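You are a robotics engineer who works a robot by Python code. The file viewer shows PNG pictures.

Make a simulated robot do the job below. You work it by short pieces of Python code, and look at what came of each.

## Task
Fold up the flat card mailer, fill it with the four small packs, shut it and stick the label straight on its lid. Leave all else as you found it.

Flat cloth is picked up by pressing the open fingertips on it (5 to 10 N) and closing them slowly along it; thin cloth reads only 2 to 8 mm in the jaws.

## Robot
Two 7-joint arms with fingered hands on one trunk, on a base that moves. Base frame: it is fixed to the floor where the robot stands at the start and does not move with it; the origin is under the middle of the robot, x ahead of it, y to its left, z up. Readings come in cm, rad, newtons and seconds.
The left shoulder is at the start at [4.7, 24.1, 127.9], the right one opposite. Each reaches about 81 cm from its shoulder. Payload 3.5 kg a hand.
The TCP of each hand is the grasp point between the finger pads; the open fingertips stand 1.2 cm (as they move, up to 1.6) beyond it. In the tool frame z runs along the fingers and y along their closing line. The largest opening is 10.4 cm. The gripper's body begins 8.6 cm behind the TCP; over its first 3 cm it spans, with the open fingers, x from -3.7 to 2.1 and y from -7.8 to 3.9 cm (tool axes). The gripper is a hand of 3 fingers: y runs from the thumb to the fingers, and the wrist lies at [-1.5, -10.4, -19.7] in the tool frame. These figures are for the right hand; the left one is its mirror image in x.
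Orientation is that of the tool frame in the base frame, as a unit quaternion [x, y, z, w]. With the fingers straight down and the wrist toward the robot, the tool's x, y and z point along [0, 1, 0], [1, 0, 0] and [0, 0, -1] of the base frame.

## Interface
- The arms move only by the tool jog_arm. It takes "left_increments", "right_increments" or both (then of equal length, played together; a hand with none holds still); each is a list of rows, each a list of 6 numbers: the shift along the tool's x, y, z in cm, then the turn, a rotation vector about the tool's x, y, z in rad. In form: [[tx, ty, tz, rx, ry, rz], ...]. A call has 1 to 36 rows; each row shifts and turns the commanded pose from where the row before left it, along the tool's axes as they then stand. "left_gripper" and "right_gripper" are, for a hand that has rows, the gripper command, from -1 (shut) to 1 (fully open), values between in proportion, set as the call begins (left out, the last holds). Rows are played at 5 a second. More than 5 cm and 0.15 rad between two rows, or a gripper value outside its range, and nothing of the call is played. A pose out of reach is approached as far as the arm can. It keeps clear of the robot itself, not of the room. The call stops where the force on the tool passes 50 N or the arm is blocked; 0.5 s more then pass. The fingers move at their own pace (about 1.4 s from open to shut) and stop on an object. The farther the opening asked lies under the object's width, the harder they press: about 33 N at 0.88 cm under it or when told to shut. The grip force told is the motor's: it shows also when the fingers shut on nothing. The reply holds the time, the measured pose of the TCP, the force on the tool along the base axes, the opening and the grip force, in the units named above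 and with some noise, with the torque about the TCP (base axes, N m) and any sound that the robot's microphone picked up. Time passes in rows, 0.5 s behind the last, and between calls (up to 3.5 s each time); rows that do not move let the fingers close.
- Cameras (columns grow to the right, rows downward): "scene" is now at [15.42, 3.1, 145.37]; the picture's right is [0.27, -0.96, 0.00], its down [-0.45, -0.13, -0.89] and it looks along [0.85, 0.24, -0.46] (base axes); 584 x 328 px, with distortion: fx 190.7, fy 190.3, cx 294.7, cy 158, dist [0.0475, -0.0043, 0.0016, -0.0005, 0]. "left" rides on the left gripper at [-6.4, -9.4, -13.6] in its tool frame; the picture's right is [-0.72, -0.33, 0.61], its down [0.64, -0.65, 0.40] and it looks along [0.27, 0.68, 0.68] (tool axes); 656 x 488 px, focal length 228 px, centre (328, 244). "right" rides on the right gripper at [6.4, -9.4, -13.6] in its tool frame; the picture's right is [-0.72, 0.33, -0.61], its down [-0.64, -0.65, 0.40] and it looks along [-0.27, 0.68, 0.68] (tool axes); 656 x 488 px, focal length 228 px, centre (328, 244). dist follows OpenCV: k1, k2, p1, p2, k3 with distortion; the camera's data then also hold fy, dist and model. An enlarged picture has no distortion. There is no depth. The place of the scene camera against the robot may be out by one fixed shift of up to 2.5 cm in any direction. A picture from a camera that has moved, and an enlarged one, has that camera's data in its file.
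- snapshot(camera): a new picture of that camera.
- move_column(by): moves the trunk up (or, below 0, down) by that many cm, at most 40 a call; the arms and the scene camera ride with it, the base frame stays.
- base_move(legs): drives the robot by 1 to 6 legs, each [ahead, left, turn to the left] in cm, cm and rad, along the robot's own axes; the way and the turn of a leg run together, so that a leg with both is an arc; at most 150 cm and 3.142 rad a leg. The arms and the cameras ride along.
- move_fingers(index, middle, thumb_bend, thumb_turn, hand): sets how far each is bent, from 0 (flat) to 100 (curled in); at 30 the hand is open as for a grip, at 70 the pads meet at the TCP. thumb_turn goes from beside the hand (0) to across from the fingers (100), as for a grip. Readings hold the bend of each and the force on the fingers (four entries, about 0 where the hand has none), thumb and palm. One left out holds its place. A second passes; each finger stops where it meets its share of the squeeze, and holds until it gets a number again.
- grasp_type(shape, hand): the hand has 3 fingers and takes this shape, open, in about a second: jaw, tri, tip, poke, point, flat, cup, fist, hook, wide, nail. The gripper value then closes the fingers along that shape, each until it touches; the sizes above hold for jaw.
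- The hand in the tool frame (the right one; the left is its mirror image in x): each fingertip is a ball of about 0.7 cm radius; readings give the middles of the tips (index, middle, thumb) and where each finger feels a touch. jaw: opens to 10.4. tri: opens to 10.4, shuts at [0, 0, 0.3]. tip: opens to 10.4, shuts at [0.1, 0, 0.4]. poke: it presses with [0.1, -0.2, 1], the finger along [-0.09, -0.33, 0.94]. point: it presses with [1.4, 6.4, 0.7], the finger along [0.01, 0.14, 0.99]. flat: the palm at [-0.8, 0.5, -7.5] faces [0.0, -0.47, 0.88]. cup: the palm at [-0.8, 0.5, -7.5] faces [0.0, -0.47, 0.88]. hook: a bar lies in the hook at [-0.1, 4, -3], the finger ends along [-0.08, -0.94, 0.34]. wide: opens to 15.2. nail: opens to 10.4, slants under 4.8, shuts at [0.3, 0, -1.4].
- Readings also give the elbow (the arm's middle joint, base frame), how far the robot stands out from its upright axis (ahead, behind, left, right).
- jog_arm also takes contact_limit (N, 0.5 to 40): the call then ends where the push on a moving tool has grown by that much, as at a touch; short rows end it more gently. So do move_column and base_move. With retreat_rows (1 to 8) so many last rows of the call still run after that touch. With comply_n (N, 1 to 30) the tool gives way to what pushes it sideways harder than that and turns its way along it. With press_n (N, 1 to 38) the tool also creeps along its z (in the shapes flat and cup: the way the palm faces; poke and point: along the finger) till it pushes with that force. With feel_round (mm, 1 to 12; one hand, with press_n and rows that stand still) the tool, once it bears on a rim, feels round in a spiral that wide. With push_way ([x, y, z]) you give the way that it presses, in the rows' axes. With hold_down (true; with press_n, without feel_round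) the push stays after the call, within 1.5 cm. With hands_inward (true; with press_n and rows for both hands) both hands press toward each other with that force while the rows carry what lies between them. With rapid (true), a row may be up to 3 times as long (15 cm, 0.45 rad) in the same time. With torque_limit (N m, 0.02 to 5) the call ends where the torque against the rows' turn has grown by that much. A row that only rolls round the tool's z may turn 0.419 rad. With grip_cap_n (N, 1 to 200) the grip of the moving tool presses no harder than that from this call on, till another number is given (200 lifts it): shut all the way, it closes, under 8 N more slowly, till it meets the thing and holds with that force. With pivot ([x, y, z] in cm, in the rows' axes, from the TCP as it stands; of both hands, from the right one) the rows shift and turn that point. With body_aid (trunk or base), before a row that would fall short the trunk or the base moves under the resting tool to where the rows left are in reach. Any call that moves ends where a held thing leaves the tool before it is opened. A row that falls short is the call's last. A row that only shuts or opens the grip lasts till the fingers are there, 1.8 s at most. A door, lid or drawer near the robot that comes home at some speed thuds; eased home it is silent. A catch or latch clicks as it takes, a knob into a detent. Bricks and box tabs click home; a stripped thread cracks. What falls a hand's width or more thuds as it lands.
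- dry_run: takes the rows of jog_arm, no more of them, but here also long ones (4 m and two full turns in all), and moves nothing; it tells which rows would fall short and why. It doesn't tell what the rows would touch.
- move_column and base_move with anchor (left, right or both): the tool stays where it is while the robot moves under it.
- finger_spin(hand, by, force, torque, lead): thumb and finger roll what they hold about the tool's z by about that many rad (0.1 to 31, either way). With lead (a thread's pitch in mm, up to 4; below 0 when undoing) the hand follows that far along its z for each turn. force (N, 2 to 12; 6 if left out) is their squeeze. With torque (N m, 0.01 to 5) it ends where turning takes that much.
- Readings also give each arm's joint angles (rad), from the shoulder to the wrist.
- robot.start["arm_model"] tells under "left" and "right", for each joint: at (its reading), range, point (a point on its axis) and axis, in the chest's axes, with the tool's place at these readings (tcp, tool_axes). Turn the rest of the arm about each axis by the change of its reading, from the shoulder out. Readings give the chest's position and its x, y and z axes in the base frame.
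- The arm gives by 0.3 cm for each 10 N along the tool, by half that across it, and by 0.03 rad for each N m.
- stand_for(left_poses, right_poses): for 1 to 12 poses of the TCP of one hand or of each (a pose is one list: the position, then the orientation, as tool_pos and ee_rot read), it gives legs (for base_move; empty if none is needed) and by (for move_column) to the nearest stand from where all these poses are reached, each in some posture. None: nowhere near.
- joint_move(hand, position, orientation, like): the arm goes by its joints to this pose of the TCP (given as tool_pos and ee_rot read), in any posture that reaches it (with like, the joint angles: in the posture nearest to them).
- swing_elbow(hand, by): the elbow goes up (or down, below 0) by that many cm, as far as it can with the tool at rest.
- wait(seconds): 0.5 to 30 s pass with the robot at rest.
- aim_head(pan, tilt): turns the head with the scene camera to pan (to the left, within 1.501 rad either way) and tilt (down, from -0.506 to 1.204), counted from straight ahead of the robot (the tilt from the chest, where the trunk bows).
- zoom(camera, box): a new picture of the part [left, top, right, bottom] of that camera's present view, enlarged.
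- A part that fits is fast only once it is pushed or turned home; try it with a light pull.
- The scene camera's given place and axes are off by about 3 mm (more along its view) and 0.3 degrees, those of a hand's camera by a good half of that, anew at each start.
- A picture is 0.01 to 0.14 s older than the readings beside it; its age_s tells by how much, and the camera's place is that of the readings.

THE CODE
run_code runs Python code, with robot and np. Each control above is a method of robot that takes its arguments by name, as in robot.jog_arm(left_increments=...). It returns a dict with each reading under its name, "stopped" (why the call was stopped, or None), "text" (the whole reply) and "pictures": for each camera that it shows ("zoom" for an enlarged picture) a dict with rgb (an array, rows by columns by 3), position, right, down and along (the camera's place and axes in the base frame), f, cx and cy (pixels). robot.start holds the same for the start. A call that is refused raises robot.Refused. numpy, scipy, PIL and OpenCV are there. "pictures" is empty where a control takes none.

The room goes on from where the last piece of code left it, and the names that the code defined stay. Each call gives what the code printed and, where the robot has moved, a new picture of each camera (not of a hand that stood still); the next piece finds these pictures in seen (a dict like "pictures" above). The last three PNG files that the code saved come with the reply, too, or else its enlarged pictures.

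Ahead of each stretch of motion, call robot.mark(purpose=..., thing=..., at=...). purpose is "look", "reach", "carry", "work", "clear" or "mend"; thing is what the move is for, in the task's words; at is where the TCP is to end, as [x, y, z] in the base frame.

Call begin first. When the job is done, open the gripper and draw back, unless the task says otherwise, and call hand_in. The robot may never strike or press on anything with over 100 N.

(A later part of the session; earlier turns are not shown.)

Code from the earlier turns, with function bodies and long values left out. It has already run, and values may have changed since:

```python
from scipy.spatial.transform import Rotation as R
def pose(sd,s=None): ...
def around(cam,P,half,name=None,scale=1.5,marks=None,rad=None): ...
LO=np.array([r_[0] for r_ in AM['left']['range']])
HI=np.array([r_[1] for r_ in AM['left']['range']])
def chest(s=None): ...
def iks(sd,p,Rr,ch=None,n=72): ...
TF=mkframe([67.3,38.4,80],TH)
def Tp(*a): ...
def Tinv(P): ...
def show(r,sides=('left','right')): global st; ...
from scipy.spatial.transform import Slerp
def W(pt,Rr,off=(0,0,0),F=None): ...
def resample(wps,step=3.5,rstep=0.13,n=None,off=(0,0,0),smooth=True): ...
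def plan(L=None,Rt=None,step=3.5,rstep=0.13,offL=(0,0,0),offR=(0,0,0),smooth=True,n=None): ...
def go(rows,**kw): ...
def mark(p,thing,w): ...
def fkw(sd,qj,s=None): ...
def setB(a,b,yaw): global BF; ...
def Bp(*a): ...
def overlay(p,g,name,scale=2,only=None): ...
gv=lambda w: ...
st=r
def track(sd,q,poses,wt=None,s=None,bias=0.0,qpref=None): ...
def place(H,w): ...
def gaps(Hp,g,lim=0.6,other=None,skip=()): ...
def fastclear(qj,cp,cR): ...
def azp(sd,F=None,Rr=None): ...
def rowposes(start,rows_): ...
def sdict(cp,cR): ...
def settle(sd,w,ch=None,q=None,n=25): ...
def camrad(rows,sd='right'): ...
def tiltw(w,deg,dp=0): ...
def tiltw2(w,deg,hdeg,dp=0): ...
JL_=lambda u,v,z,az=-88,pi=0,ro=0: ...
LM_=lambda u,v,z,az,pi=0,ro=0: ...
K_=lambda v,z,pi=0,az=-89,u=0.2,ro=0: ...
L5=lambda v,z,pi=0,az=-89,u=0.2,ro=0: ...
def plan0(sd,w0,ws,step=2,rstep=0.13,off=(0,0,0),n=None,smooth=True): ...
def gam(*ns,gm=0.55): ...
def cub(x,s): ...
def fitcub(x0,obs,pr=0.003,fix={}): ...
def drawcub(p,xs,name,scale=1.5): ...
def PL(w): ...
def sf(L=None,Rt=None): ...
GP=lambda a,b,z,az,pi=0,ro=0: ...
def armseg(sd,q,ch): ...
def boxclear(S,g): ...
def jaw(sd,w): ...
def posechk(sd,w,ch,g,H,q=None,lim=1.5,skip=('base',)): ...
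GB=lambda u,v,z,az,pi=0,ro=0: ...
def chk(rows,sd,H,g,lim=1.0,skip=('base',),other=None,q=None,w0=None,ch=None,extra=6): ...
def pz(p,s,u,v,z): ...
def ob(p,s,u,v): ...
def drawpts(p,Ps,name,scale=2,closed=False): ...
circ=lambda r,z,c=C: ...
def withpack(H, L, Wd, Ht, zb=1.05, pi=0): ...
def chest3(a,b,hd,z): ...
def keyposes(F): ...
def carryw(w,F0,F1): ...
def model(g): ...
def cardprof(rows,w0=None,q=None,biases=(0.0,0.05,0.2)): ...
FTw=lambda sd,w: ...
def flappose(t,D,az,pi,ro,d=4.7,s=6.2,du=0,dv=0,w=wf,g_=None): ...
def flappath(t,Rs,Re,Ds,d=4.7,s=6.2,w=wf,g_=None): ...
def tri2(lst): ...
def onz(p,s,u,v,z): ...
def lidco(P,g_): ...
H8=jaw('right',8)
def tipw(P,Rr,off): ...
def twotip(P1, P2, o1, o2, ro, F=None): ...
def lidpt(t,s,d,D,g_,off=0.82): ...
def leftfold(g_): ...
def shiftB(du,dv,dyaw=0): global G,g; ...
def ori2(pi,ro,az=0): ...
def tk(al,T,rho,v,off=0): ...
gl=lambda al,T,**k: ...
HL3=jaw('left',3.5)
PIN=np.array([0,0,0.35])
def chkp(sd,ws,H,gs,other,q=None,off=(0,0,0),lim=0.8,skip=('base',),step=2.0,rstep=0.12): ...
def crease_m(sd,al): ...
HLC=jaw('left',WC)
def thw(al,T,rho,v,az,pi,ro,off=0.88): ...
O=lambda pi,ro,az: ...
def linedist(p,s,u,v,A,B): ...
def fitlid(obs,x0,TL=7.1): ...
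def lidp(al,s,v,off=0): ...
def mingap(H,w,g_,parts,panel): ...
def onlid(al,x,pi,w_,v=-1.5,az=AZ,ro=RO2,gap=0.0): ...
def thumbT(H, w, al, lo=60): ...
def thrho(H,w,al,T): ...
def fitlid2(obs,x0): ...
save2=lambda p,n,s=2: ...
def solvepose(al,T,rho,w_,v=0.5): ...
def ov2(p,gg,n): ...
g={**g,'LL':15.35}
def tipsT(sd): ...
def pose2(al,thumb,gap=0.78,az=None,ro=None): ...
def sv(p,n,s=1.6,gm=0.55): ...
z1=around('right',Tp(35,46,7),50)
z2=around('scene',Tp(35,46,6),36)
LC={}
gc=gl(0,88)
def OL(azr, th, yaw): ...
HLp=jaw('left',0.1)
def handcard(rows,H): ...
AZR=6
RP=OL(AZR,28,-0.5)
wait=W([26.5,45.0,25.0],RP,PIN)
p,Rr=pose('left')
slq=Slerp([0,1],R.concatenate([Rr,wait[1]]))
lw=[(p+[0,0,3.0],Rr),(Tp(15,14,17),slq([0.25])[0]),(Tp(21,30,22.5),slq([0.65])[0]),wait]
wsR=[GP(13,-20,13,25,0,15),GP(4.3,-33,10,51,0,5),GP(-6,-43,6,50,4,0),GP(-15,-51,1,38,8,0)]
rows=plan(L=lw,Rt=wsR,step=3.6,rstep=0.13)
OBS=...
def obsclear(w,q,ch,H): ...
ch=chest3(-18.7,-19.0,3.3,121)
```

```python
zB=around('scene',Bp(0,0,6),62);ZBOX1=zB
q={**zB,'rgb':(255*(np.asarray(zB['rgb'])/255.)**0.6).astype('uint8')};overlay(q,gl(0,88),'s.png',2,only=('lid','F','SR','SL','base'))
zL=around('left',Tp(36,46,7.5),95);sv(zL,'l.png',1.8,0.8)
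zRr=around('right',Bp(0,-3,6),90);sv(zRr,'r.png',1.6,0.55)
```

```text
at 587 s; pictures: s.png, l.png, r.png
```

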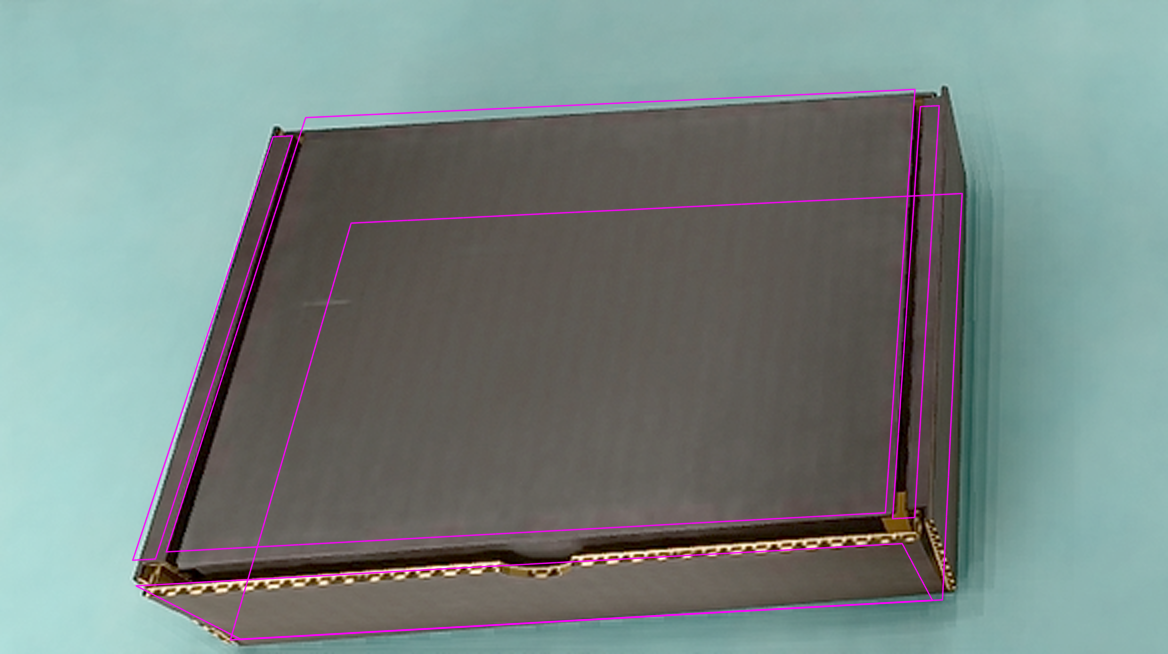

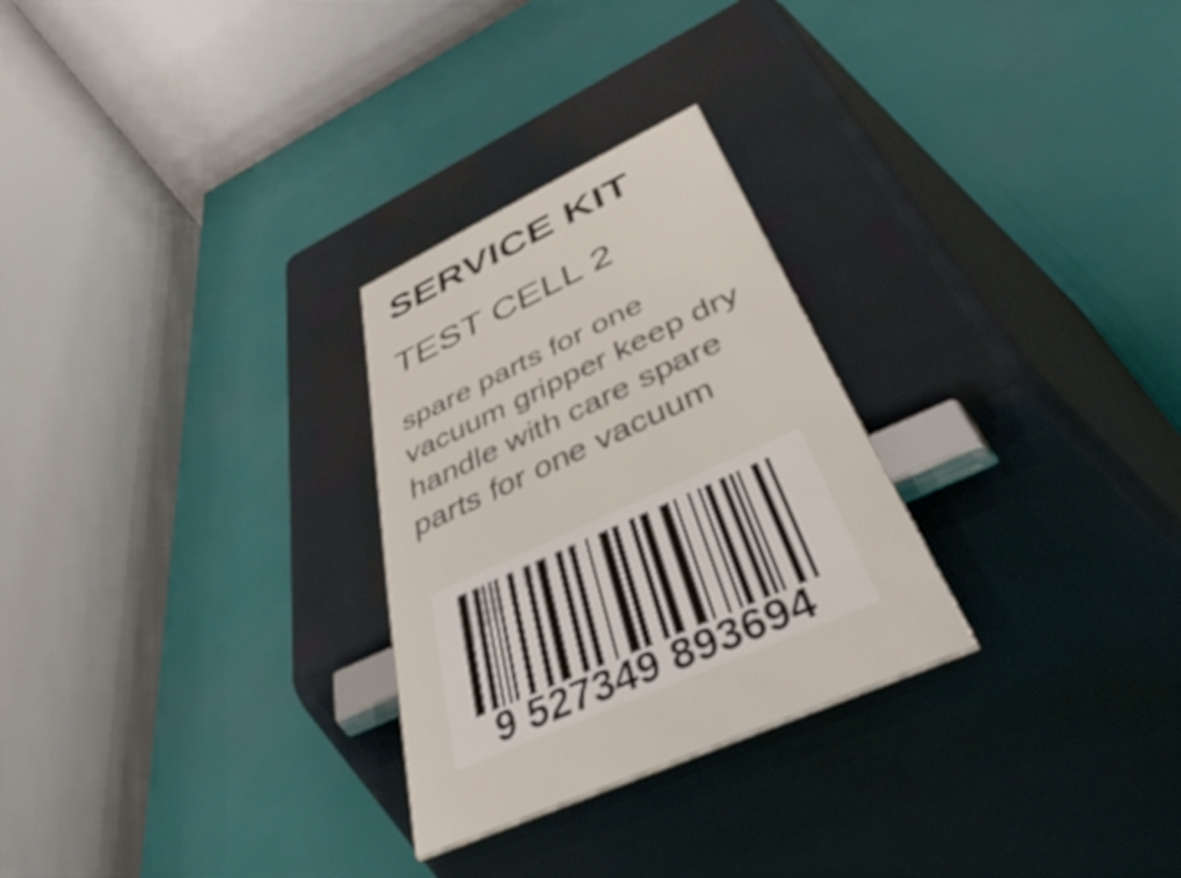

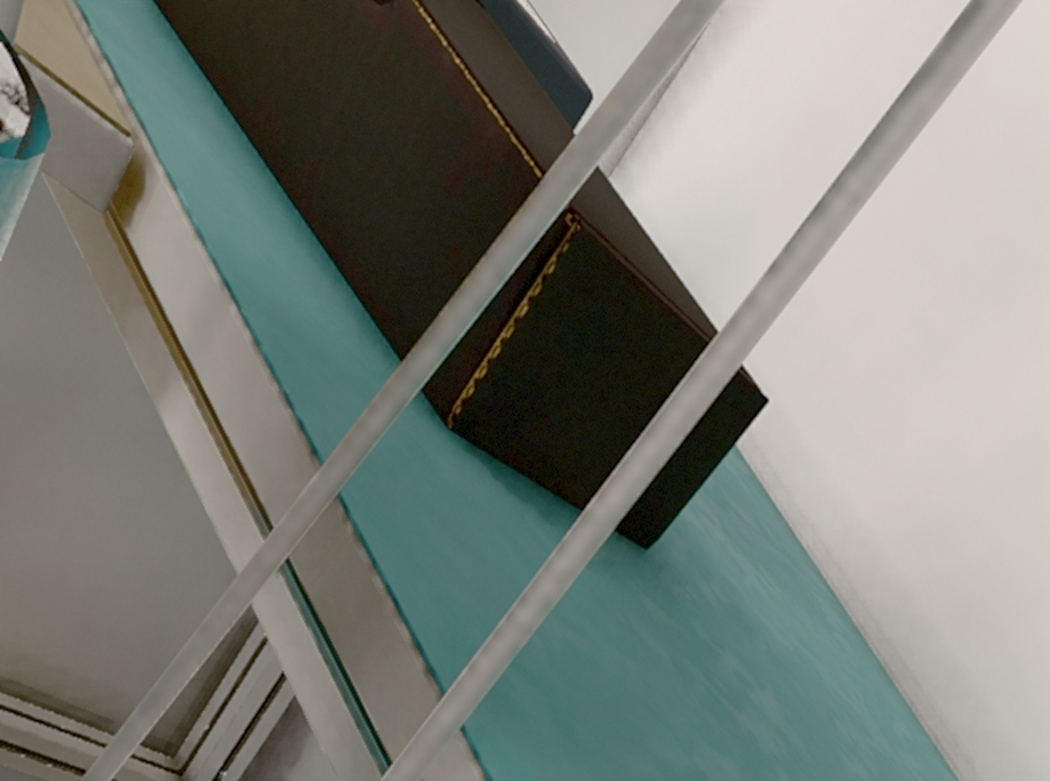

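```python
LID={k:onz(zB,2,*uv,7.85) for k,uv in dict(rl=(302,131),rr=(916,94),fr=(893,517),fl=(177,567)).items()}
print({k:v.round(2).tolist() for k,v in LID.items()})
ang=lambda A,B:np.degrees(np.arctan2(*(B-A)[[1,0]]))
print('edges',ang(LID['fl'],LID['rl']),ang(LID['fr'],LID['rr']),ang(LID['rr'],LID['rl'])-90,ang(LID['fr'],LID['fl'])-90,'centre',np.mean(list(LID.values()),0))
for n,l in dict(nl=[(zL,1.8,417,858),(z1,1.6,31,346),(z2,1.9,244,408)],nr=[(zL,1.8,979,648),(z1,1.6,350,488),(z2,1.9,538,440)],fr=[(zL,1.8,697,103),(z1,1.6,1008,337),(z2,1.9,797,93)],fl=[(zL,1.8,359,289),(z1,1.6,720,222),(z2,1.9,528,68)],bar=[(zL,1.8,987,446),(z1,1.6,571,476),(z2,1.9,645,363)]).items():
    X,e=tri2(l);LC[n]=Tinv(X);print(n,LC[n].round(2),e)
print(ang(LC['nl'],LC['fl']),ang(LC['nr'],LC['fr']),np.linalg.norm(LC['nl']-LC['nr']),np.linalg.norm(LC['nl']-LC['fl']))
```

```text
{'rl': [7.49, 11.12, 7.85], 'rr': [7.84, -11.35, 7.85], 'fr': [-7.41, -11.55, 7.85], 'fl': [-7.74, 10.66, 7.85]}
edges 1.7238073666573606 0.7461965882131186 0.9055137439142982 0.8484065402828094 centre [ 0.05 -0.28  7.85]
nl [30.19 49.66  7.89] [0.15, 0.17, 0.19]
nr [30.15 42.16  7.81] [0.13, 0.15, 0.09]
fr [41.49 42.07  7.93] [0.07, 0.16, 0.1]
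fl [41.55 49.65  7.96] [0.09, 0.15, 0.15]
bar [32.67 40.99  7.74] [0.09, 0.12, 0.1]
-0.034432009827638825 -0.4566430267439407 7.494270784108427 11.355211015494906
at 587 s; pictures: none, as the robot has not moved
```

```python
mark('reach','label',W([26.5,45,12.5],RP,PIN))
r=robot.move_column(by=-12.5);show(r);print(st['chest position'],azp('left'))
zL2=around('left',Tp(34,46,7.6),150);sv(zL2,'l.png',1.8,0.8)
```

```text
t 589.5 stopped: None
  left T [26.27 44.91 12.83] F [-0.9 -0.1 -0.3] w 3.54 g 0.0 jaw [56.0, 56.0, 56.0, 100.0] ff [0.0, 0.0, 0.1, 0.0, 0.0, 0.0]
     tips [[27.91, 44.33, 14.69], [27.86, 46.09, 14.67], [25.12, 44.92, 10.49]] elb [-10.  20.  15.] q [ 0.25  0.42  0.95  1.24  1.75 -0.97 -1.57]
  right T [-14.99 -51.12 -10.97] F [-0.4 -0.4  0. ] w 7.88 g 0.0 jaw [40.0, 39.0, 40.0, 99.0] ff [0.0, 0.0, 0.0, 0.1, 0.0, 0.0]
     tips [[-11.71, -47.77, -10.56], [-10.59, -49.07, -10.68], [-18.67, -53.93, -11.94]] elb [-14. -71.  31.] q [-0.34  1.28 -1.49  1.8  -1.76 -0.95  2.33]
[47.34, 25.56, 121.31] (np.float64(-4.8), np.float64(58.1), np.float64(2.7))
at 589 s; pictures: scene, right, left, l.png
```

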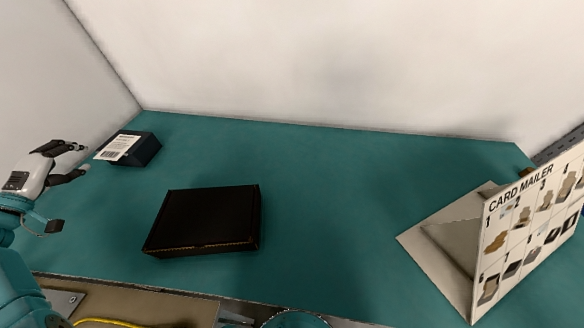

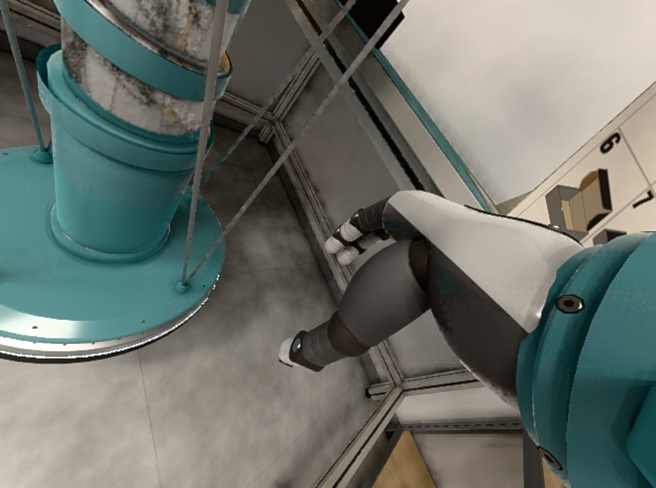

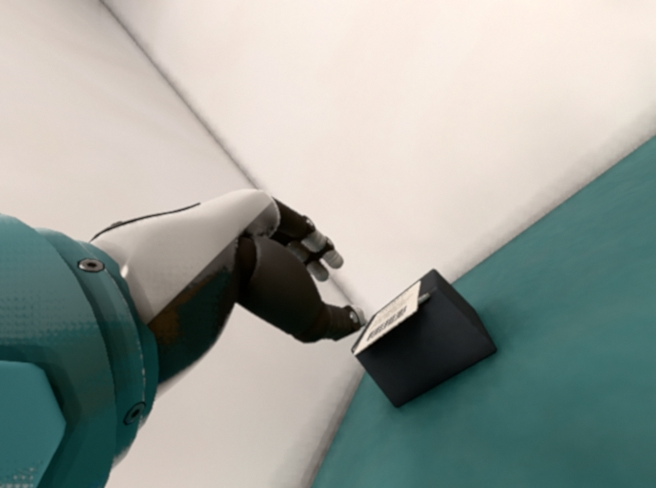

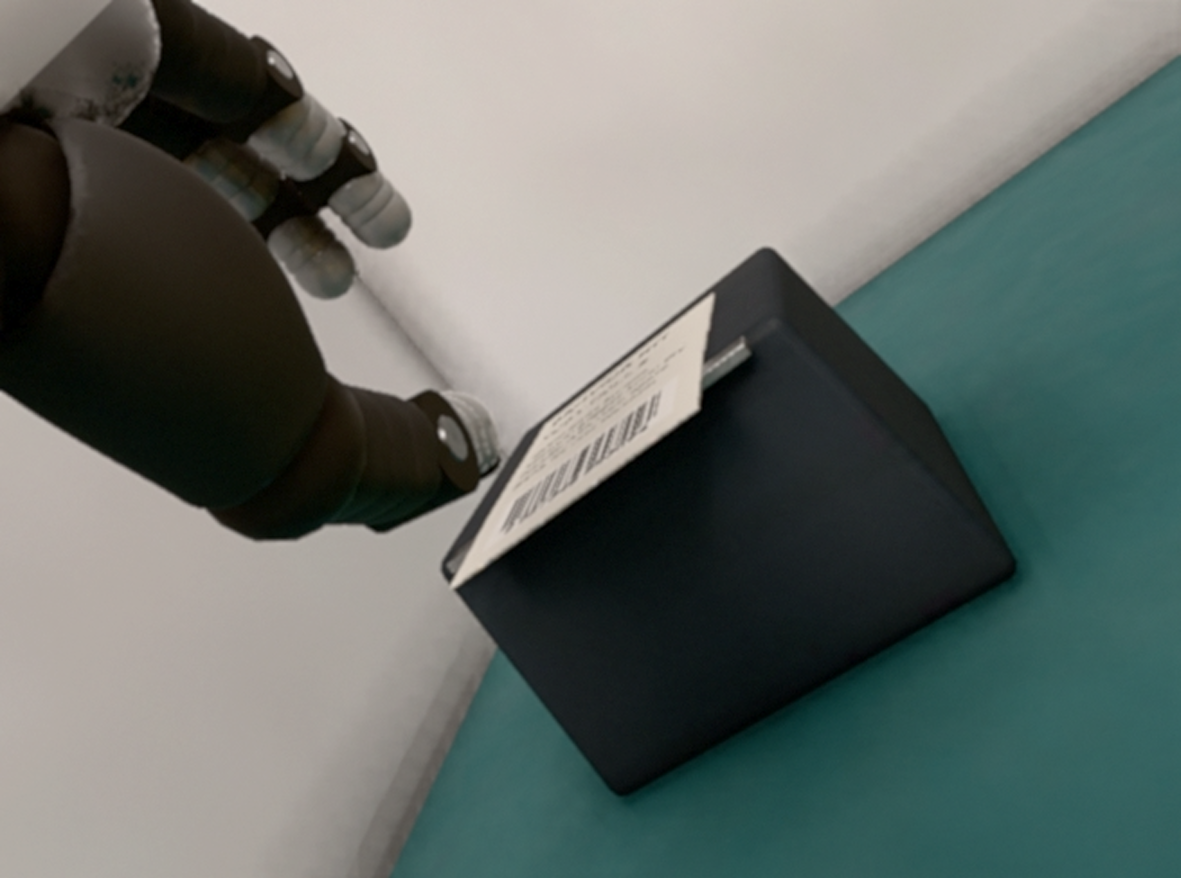

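```python
for n,l in dict(nl=[(zL,1.8,417,858),(zL2,1.8,451,585)],nr=[(zL,1.8,979,648),(zL2,1.8,699,409)],fr=[(zL,1.8,697,103),(zL2,1.8,715,292)],fl=[(zL,1.8,359,289),(zL2,1.8,540,428)],bar=[(zL,1.8,987,446),(zL2,1.8,744,342)]).items():
    X,e=tri2(l);LC[n]=Tinv(X);print(n,LC[n].round(2),e)
print(ang(LC['nl'],LC['fl']),ang(LC['nr'],LC['fr']),np.linalg.norm(LC['nl']-LC['nr']),np.linalg.norm(LC['nl']-LC['fl']))
N0=(LC['nl']+LC['nr'])/2;print(N0)
```

```text
nl [30.75 49.94  7.53] [0.07, 0.07]
nr [30.82 42.38  7.4 ] [0.1, 0.1]
fr [42.27 42.23  7.59] [0.07, 0.07]
fl [42.17 50.01  7.64] [0.19, 0.19]
bar [33.07 41.08  7.52] [0.08, 0.08]
0.37207395673518845 -0.7489706313766281 7.56279184015375 11.420287513871479
[30.78 46.16  7.47]
at 589 s; pictures: none, as the robot has not moved
```

```python
RP=OL(AZR,27,-0.3)
wP=W([32.15,46.12,7.55],RP,PIN)
rows=plan(L=[W([28.6,45.7,8.6],RP,PIN),wP],step=1.8)
chk(rows,'left',HL3,gc,3.0)
d=robot.dry_run(**rows)['text'];print(d)
if d.startswith('every'):
    mark('reach','label',wP)
    r=go(rows,contact_limit=5)
    zL3=around('left',Tp(32,46,7.5),130);sv(zL3,'l.png',1.8,0.8)
    zS=around('scene',Tp(32,46,7.5),40);sv(zS,'s.png',1.8,0.8)
```

```text
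left rows 5 card 99.0 armbox 7.5 margin 0.65 err -0.0 end [ 0.62  0.46  1.17  0.69  1.51 -1.14 -1.97] [-1. 22. 19.]
every row is in reach
left fingertips at the last pose, as now bent (base frame): [[114.1, 70.0, 89.7], [114.5, 71.7, 89.7], [111.7, 71.5, 85.4]]
t 593.2 stopped: None
  + left joints allow a turn about the tool's z of [0.349, -0.698]
  left T [31.83 45.97  7.87] F [-0.3 -0.3  0.3] w 3.54 g 0.0 jaw [56.0, 56.0, 56.0, 100.0] ff [0.0, 0.0, 0.0, 0.0, 0.1, 0.0]
     tips [[33.44, 45.4, 9.76], [33.37, 47.16, 9.75], [30.73, 45.97, 5.51]] elb [-3. 23. 18.] q [ 0.52  0.51  0.93  0.7   1.8  -1.04 -1.97]
at 593 s; pictures: scene, left, l.png, s.png
```

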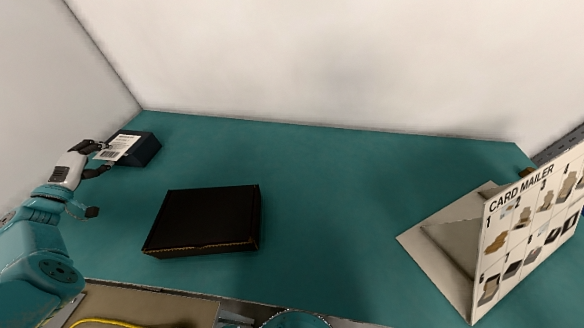

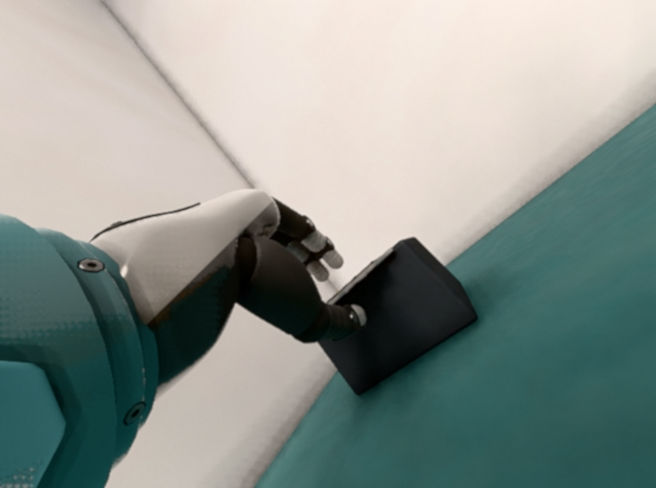

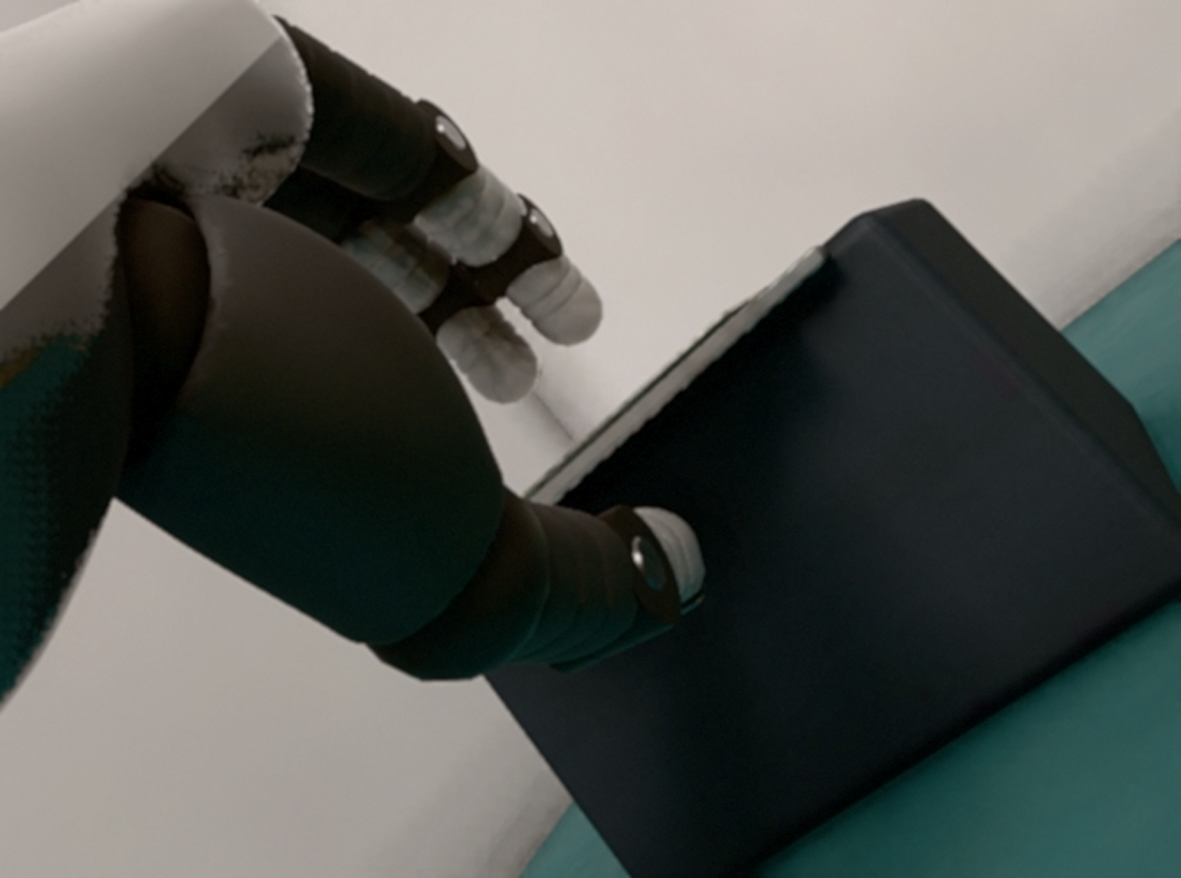

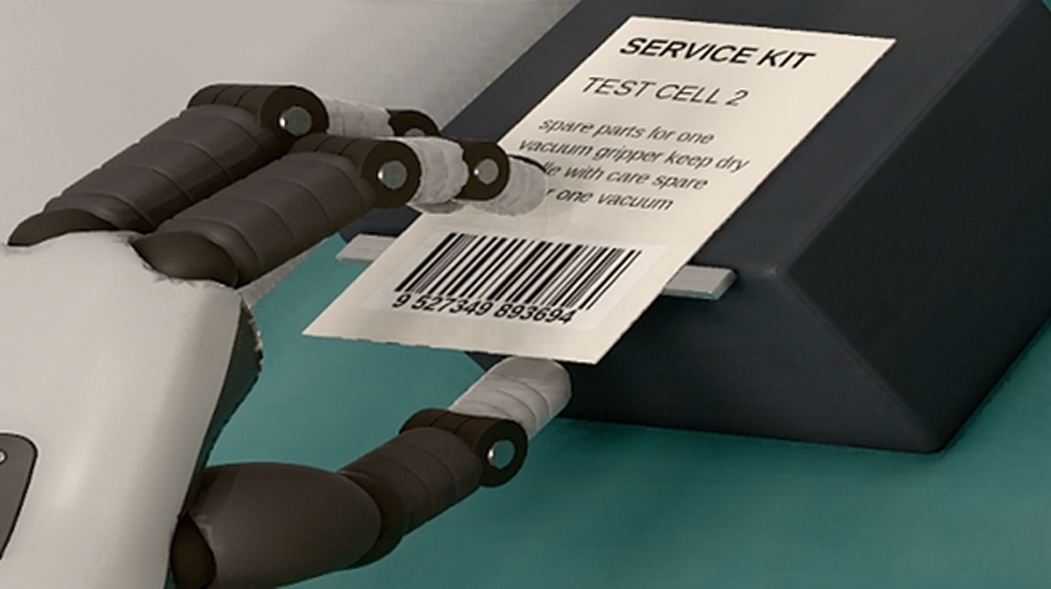

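```python
print('camera z',Tinv(zL3['position']))
r=go({'left_increments':[[0]*6]*8},left_gripper=-1,grip_cap_n=7)
zL3=around('left',Tp(32,46,7.5),130);sv(zL3,'l.png',1.8,0.8)
zS=around('scene',Tp(32,46,7.5),40);sv(zS,'s.png',1.8,0.8)
```

```text
camera z [15.96 38.41  6.39]
t 596.6 stopped: None
  + left_mean force [0.66, 0.26, 2.02]
  + left_touch [[-0.66, 0.09, 0.53], [1.16, 0.06, 0.94], [0.04, -0.51, -0.5]]
  + right_mean force [0.05, 0.03, 0.13]
  + left joints allow a turn about the tool's z of [0.349, -0.698]
  left T [31.81 46.12  7.97] F [0.7 1.3 4.7] w 0.24 g 6.8 jaw [71.0, 70.0, 68.0, 100.0] ff [2.1, 5.7, 0.0, 0.0, 4.0, 0.0]
     tips [[32.33, 45.6, 8.3], [32.31, 47.25, 8.23], [31.51, 46.07, 7.12]] elb [-3. 23. 19.] q [ 0.52  0.5   0.93  0.7   1.8  -1.04 -1.97]
at 597 s; pictures: scene, left, l.png, s.png
```

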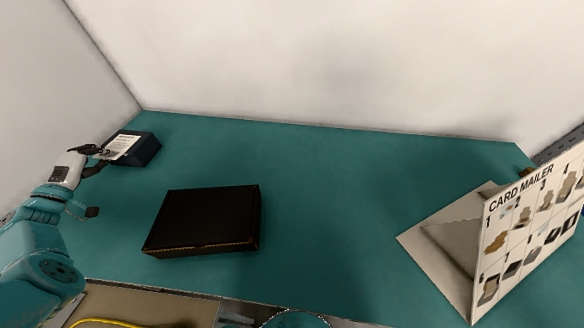

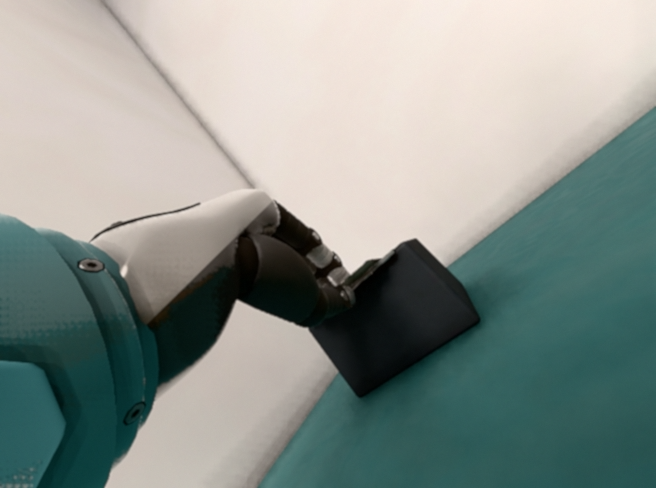

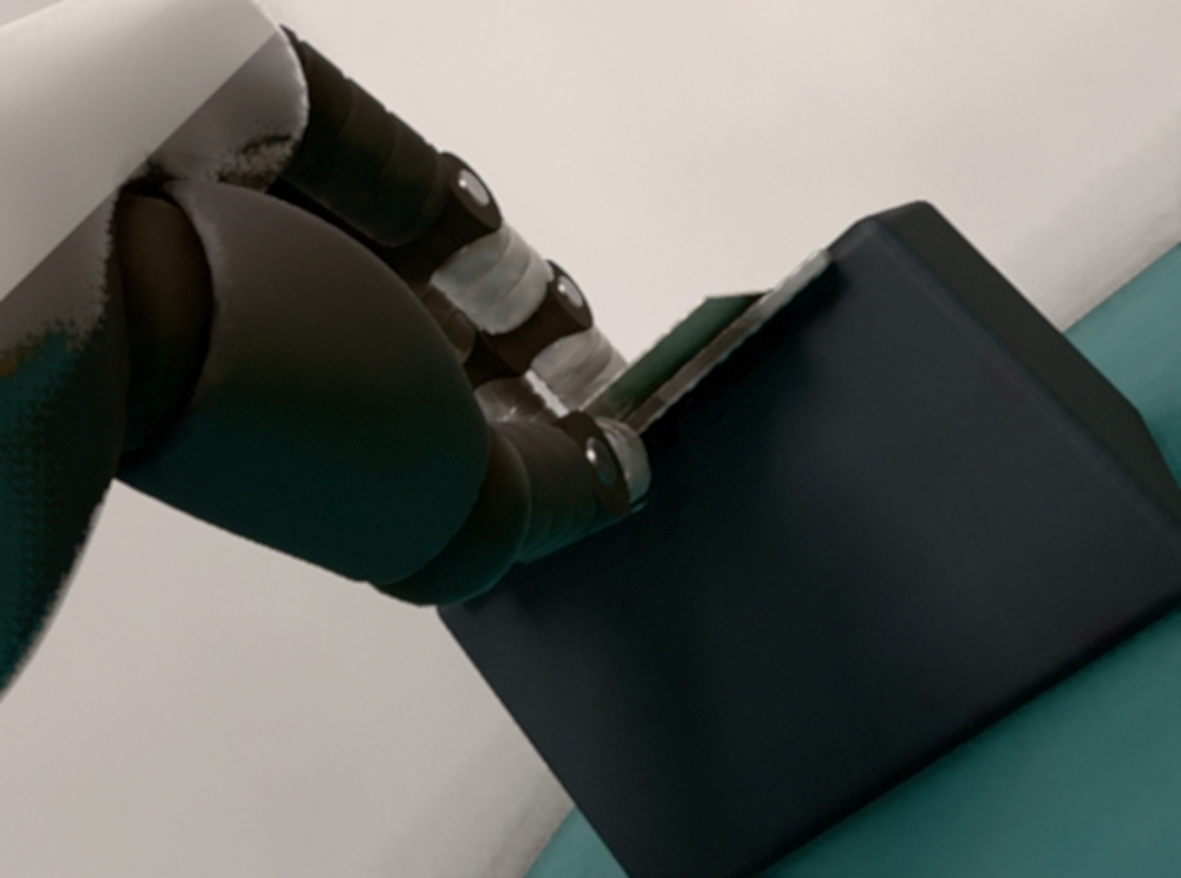

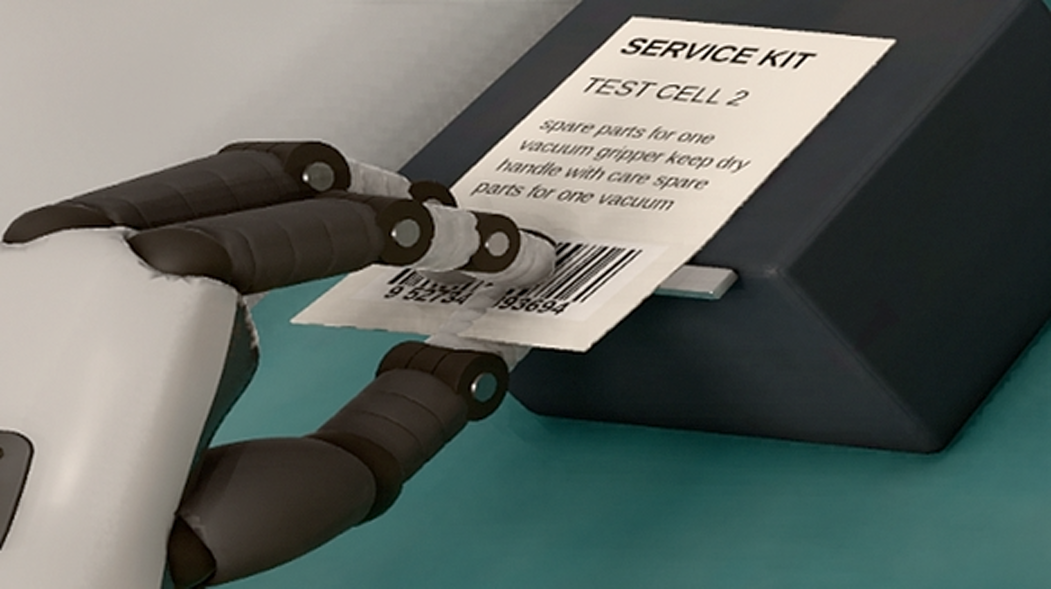

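```python
p,Rr=pose('left')
dT=lambda d:TF[1].apply(np.array(d,float))
rows=plan(L=[(p+dT([0.15,0,1.6]),Rr),(p+dT([0.6,0,3.5]),Rr)],n=5)
mark('carry','label',(p+dT([0.6,0,3.5]),Rr))
r=go(rows,contact_limit=7)
zL3=around('left',Tp(35,46,9),150);sv(zL3,'l.png',1.8,0.8)
zS=around('scene',Tp(34,46,9),40);sv(zS,'s.png',1.8,0.8)
```

```text
t 598.4 stopped: None
  + left_touch [[-0.69, 0.0, 0.31], [0.97, -0.41, 0.26], [0.19, -0.19, 0.23]]
  + left joints allow a turn about the tool's z of [0.524, -0.698]
  left T [32.42 45.94 11.25] F [-0.1  0.7  0.4] w 0.12 g 7.1 jaw [71.0, 71.0, 68.0, 100.0] ff [2.2, 2.2, 0.1, 0.1, 5.1, 0.0]
     tips [[32.97, 45.41, 11.49], [32.65, 47.14, 11.29], [32.15, 45.95, 10.43]] elb [-4. 22. 18.] q [ 0.49  0.48  0.9   0.9   1.75 -0.97 -1.79]
at 598 s; pictures: scene, left, l.png, s.png
```

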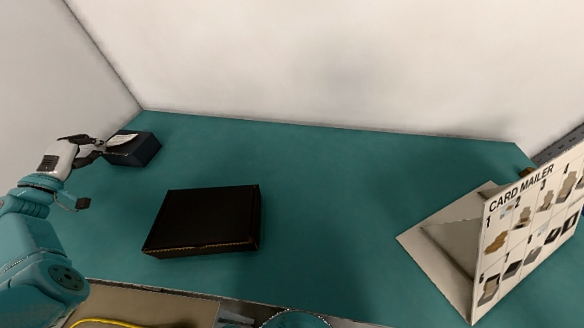

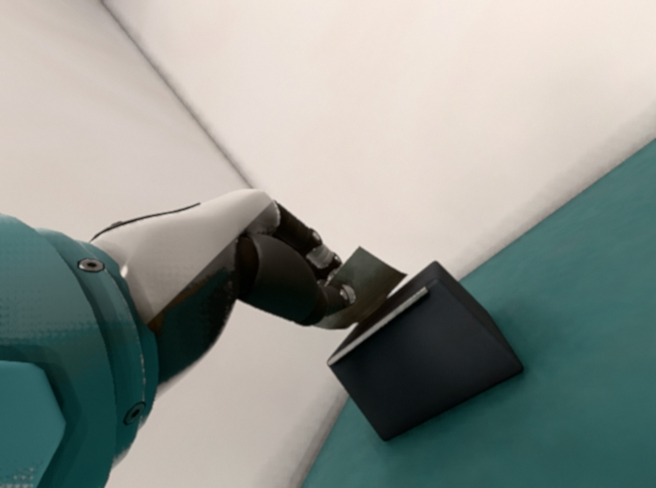

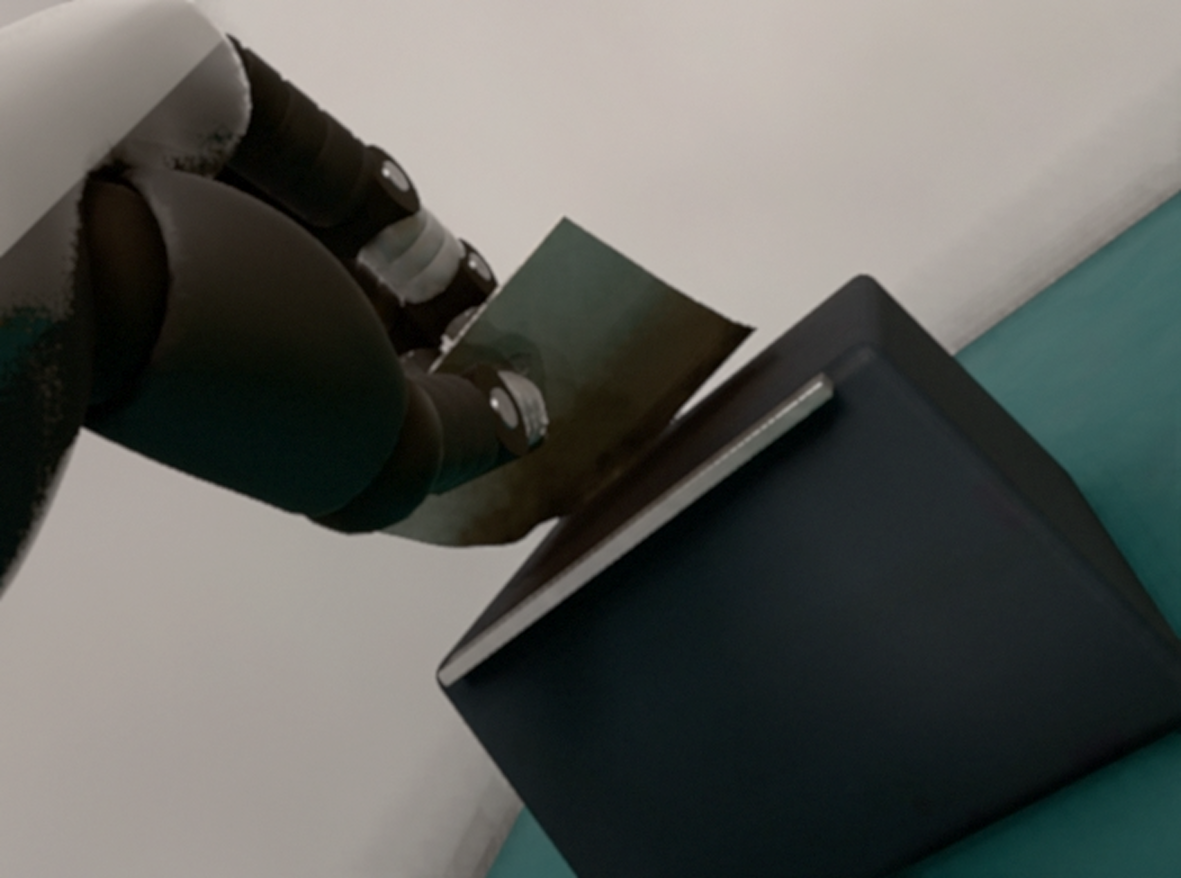

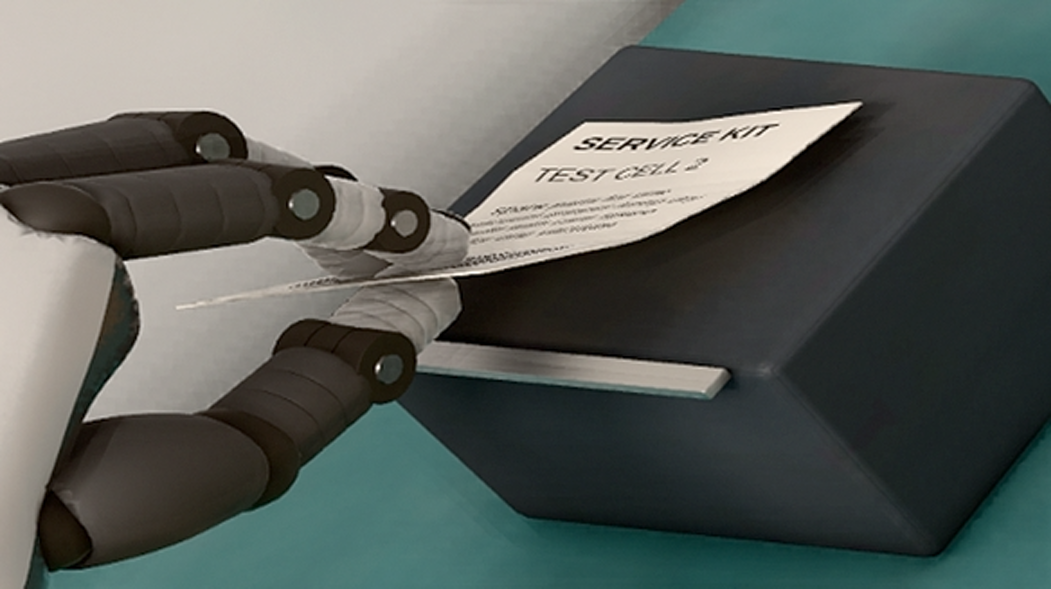

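```python
shiftB(0.05,-0.28,0.88);print(g['a'],g['b'],g['yaw'])
gc=gl(0,88)
p,Rr=pose('left')
RQ=OL(AZR,27,0)
hov=W([-4.3,0,16.5],RQ,PIN,BF)
slq=Slerp([0,1],R.concatenate([Rr,hov[1]]))
ws=[(p+dT([-0.3,-0.5,4.0]),Rr),(Tp(28,38,17.8),slq([0.2])[0]),(Tp(19,19,18),slq([0.7])[0]),hov]
rows=plan(L=ws,step=2.6,rstep=0.1)
chk(rows,'left',HLp,gc,3.0);camrad(rows,'left')
low=plan0('left',hov,[W([-4.3,0,9.6],RQ,PIN,BF)])
allr={'left_increments':rows['left_increments']+(low['left_increments'] if isinstance(low,dict) else low)}
print(len(rows['left_increments']),robot.dry_run(**allr)['text'])
Q=track('left',st['left_joint angles'],rowposes(pose('left'),allr['left_increments']),bias=0.05);ch=chest()
print([Tinv(fkw('left',x,sdict(*ch))[2][3]).round(0).tolist() for x in Q[::3]],np.minimum(Q-LO,HI-Q).min(1).round(2))
```

```text
16.24 7.69 10.15
left rows 19 card 99.0 armbox 7.0 margin 0.00 err -0.5 end [-0.91 -0.23 -0.05  2.51  0.05  0.21 -0.26] [-37.  -3.  24.]
cam radius min 21.1, z min 12.4
19 left hand would fall short: row 17 (row 17: joint 4 at its end (1 is at the shoulder); short by 0.9 cm and 0.0 rad; another posture of the arm reaches the last pose; with body_aid the robot looks for a place from which the rows are in reach)
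left fingertips at the last pose, as now bent (base frame): [[81.3, 40.3, 90.1], [81.2, 42.0, 89.9], [80.6, 41.0, 89.1]]
[[-5.0, 21.0, 17.0], [-8.0, 17.0, 14.0], [-13.0, 11.0, 11.0], [-18.0, 5.0, 11.0], [-24.0, -0.0, 13.0], [-32.0, -1.0, 18.0], [-38.0, 6.0, 22.0], [-36.0, 7.0, 21.0]] [0.87 0.84 0.79 0.72 0.65 0.59 0.53 0.47 0.41 0.34 0.26 0.19 0.13 0.08 0.04 0.01 0.   0.   0.   0.06 0.13 0.2  0.26]
at 598 s; pictures: scene
```

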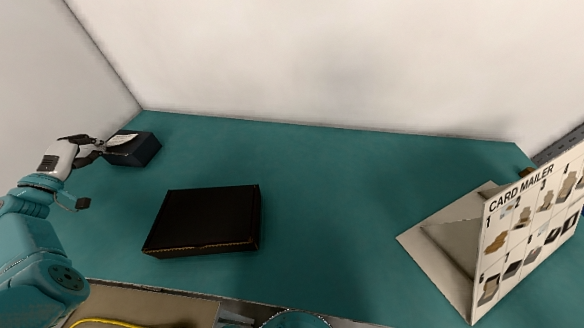

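```python
for dz in (10,12,14):
    ch=chest3(-18.7,-19.0,3.3,121.3+dz);w0=(p+[0,0,dz],Rr)
    q=track('left',st['left_joint angles'],[w0]*4,s=sdict(*ch))[-1]
    ws=[(Tp(28,38,21),slq([0.2])[0]),(Tp(19,19,18.5),slq([0.7])[0]),hov,W([-4.3,0,9.6],RQ,PIN,BF)]
    rs=resample([w0]+ws,2.6,0.1,None,(0,0,0),True)
    Q=track('left',q,rs[1:],s=sdict(*ch),bias=0.05)
    print(dz,'d %.1f'%iks('left',*w0,ch,n=4)[1],np.minimum(Q-LO,HI-Q).min().round(2),Q[-1].round(2),[Tinv(fkw('left',x,sdict(*ch))[2][3]).round(0).tolist() for x in Q[::4]])
```

```text
10 d 55.8 0.0 [-0.62 -0.4   0.28  1.8   2.68 -0.67 -2.93] [[-6.0, 19.0, 26.0], [-12.0, 10.0, 22.0], [-17.0, 0.0, 21.0], [-25.0, -6.0, 25.0], [-33.0, -7.0, 30.0]]
12 d 56.0 0.0 [-0.57 -0.4   0.31  1.69  2.67 -0.72 -2.94] [[-6.0, 20.0, 29.0], [-11.0, 10.0, 24.0], [-16.0, -0.0, 23.0], [-25.0, -6.0, 26.0], [-33.0, -7.0, 31.0]]
14 d 56.2 0.0 [-0.52 -0.4   0.36  1.59  2.67 -0.78 -2.95] [[-5.0, 20.0, 31.0], [-10.0, 11.0, 26.0], [-14.0, 1.0, 25.0], [-21.0, -5.0, 27.0], [-32.0, -7.0, 32.0], [-29.0, -6.0, 30.0]]
at 598 s; pictures: none, as the robot has not moved
```

```python
mark('carry','label',(p+[0,0,12],Rr))
r=robot.move_column(by=12);show(r);print(st['chest position'],azp('left'))
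zL4=around('left',Tp(35,46,19),170);sv(zL4,'l.png',1.8,0.8)
zS4=around('scene',Tp(35,46,20),40);sv(zS4,'s.png',1.8,0.8)
PW4=pose('left')
```

```text
t 600.5 stopped: None
  + left_touch [[-0.73, 0.0, 0.3], [0.99, -0.42, 0.29], [0.13, -0.23, 0.18]]
  left T [32.47 46.05 23.2 ] F [ 0.1 -0.9  0.4] w 0.12 g 6.8 jaw [71.0, 71.0, 68.0, 100.0] ff [2.2, 2.3, 0.1, 0.0, 5.1, 0.0]
     tips [[33.02, 45.51, 23.44], [32.7, 47.24, 23.24], [32.2, 46.05, 22.38]] elb [-3. 22. 31.] q [ 0.57  0.48  0.99  0.75  1.6  -1.03 -1.87]
  right T [-15.01 -51.13   0.75] F [-0.7  0.3  0.7] w 7.88 g 0.0 jaw [40.0, 39.0, 40.0, 99.0] ff [0.1, 0.0, 0.0, 0.0, 0.0, 0.2]
     tips [[-11.73, -47.79, 1.16], [-10.61, -49.09, 1.04], [-18.71, -53.94, -0.21]] elb [-17. -72.  43.] q [-0.48  1.31 -1.34  1.84 -1.75 -0.86  2.33]
[45.05, 26.26, 133.06] (np.float64(-5.0), np.float64(59.1), np.float64(2.8))
at 600 s; pictures: scene, right, left, l.png, s.png
```

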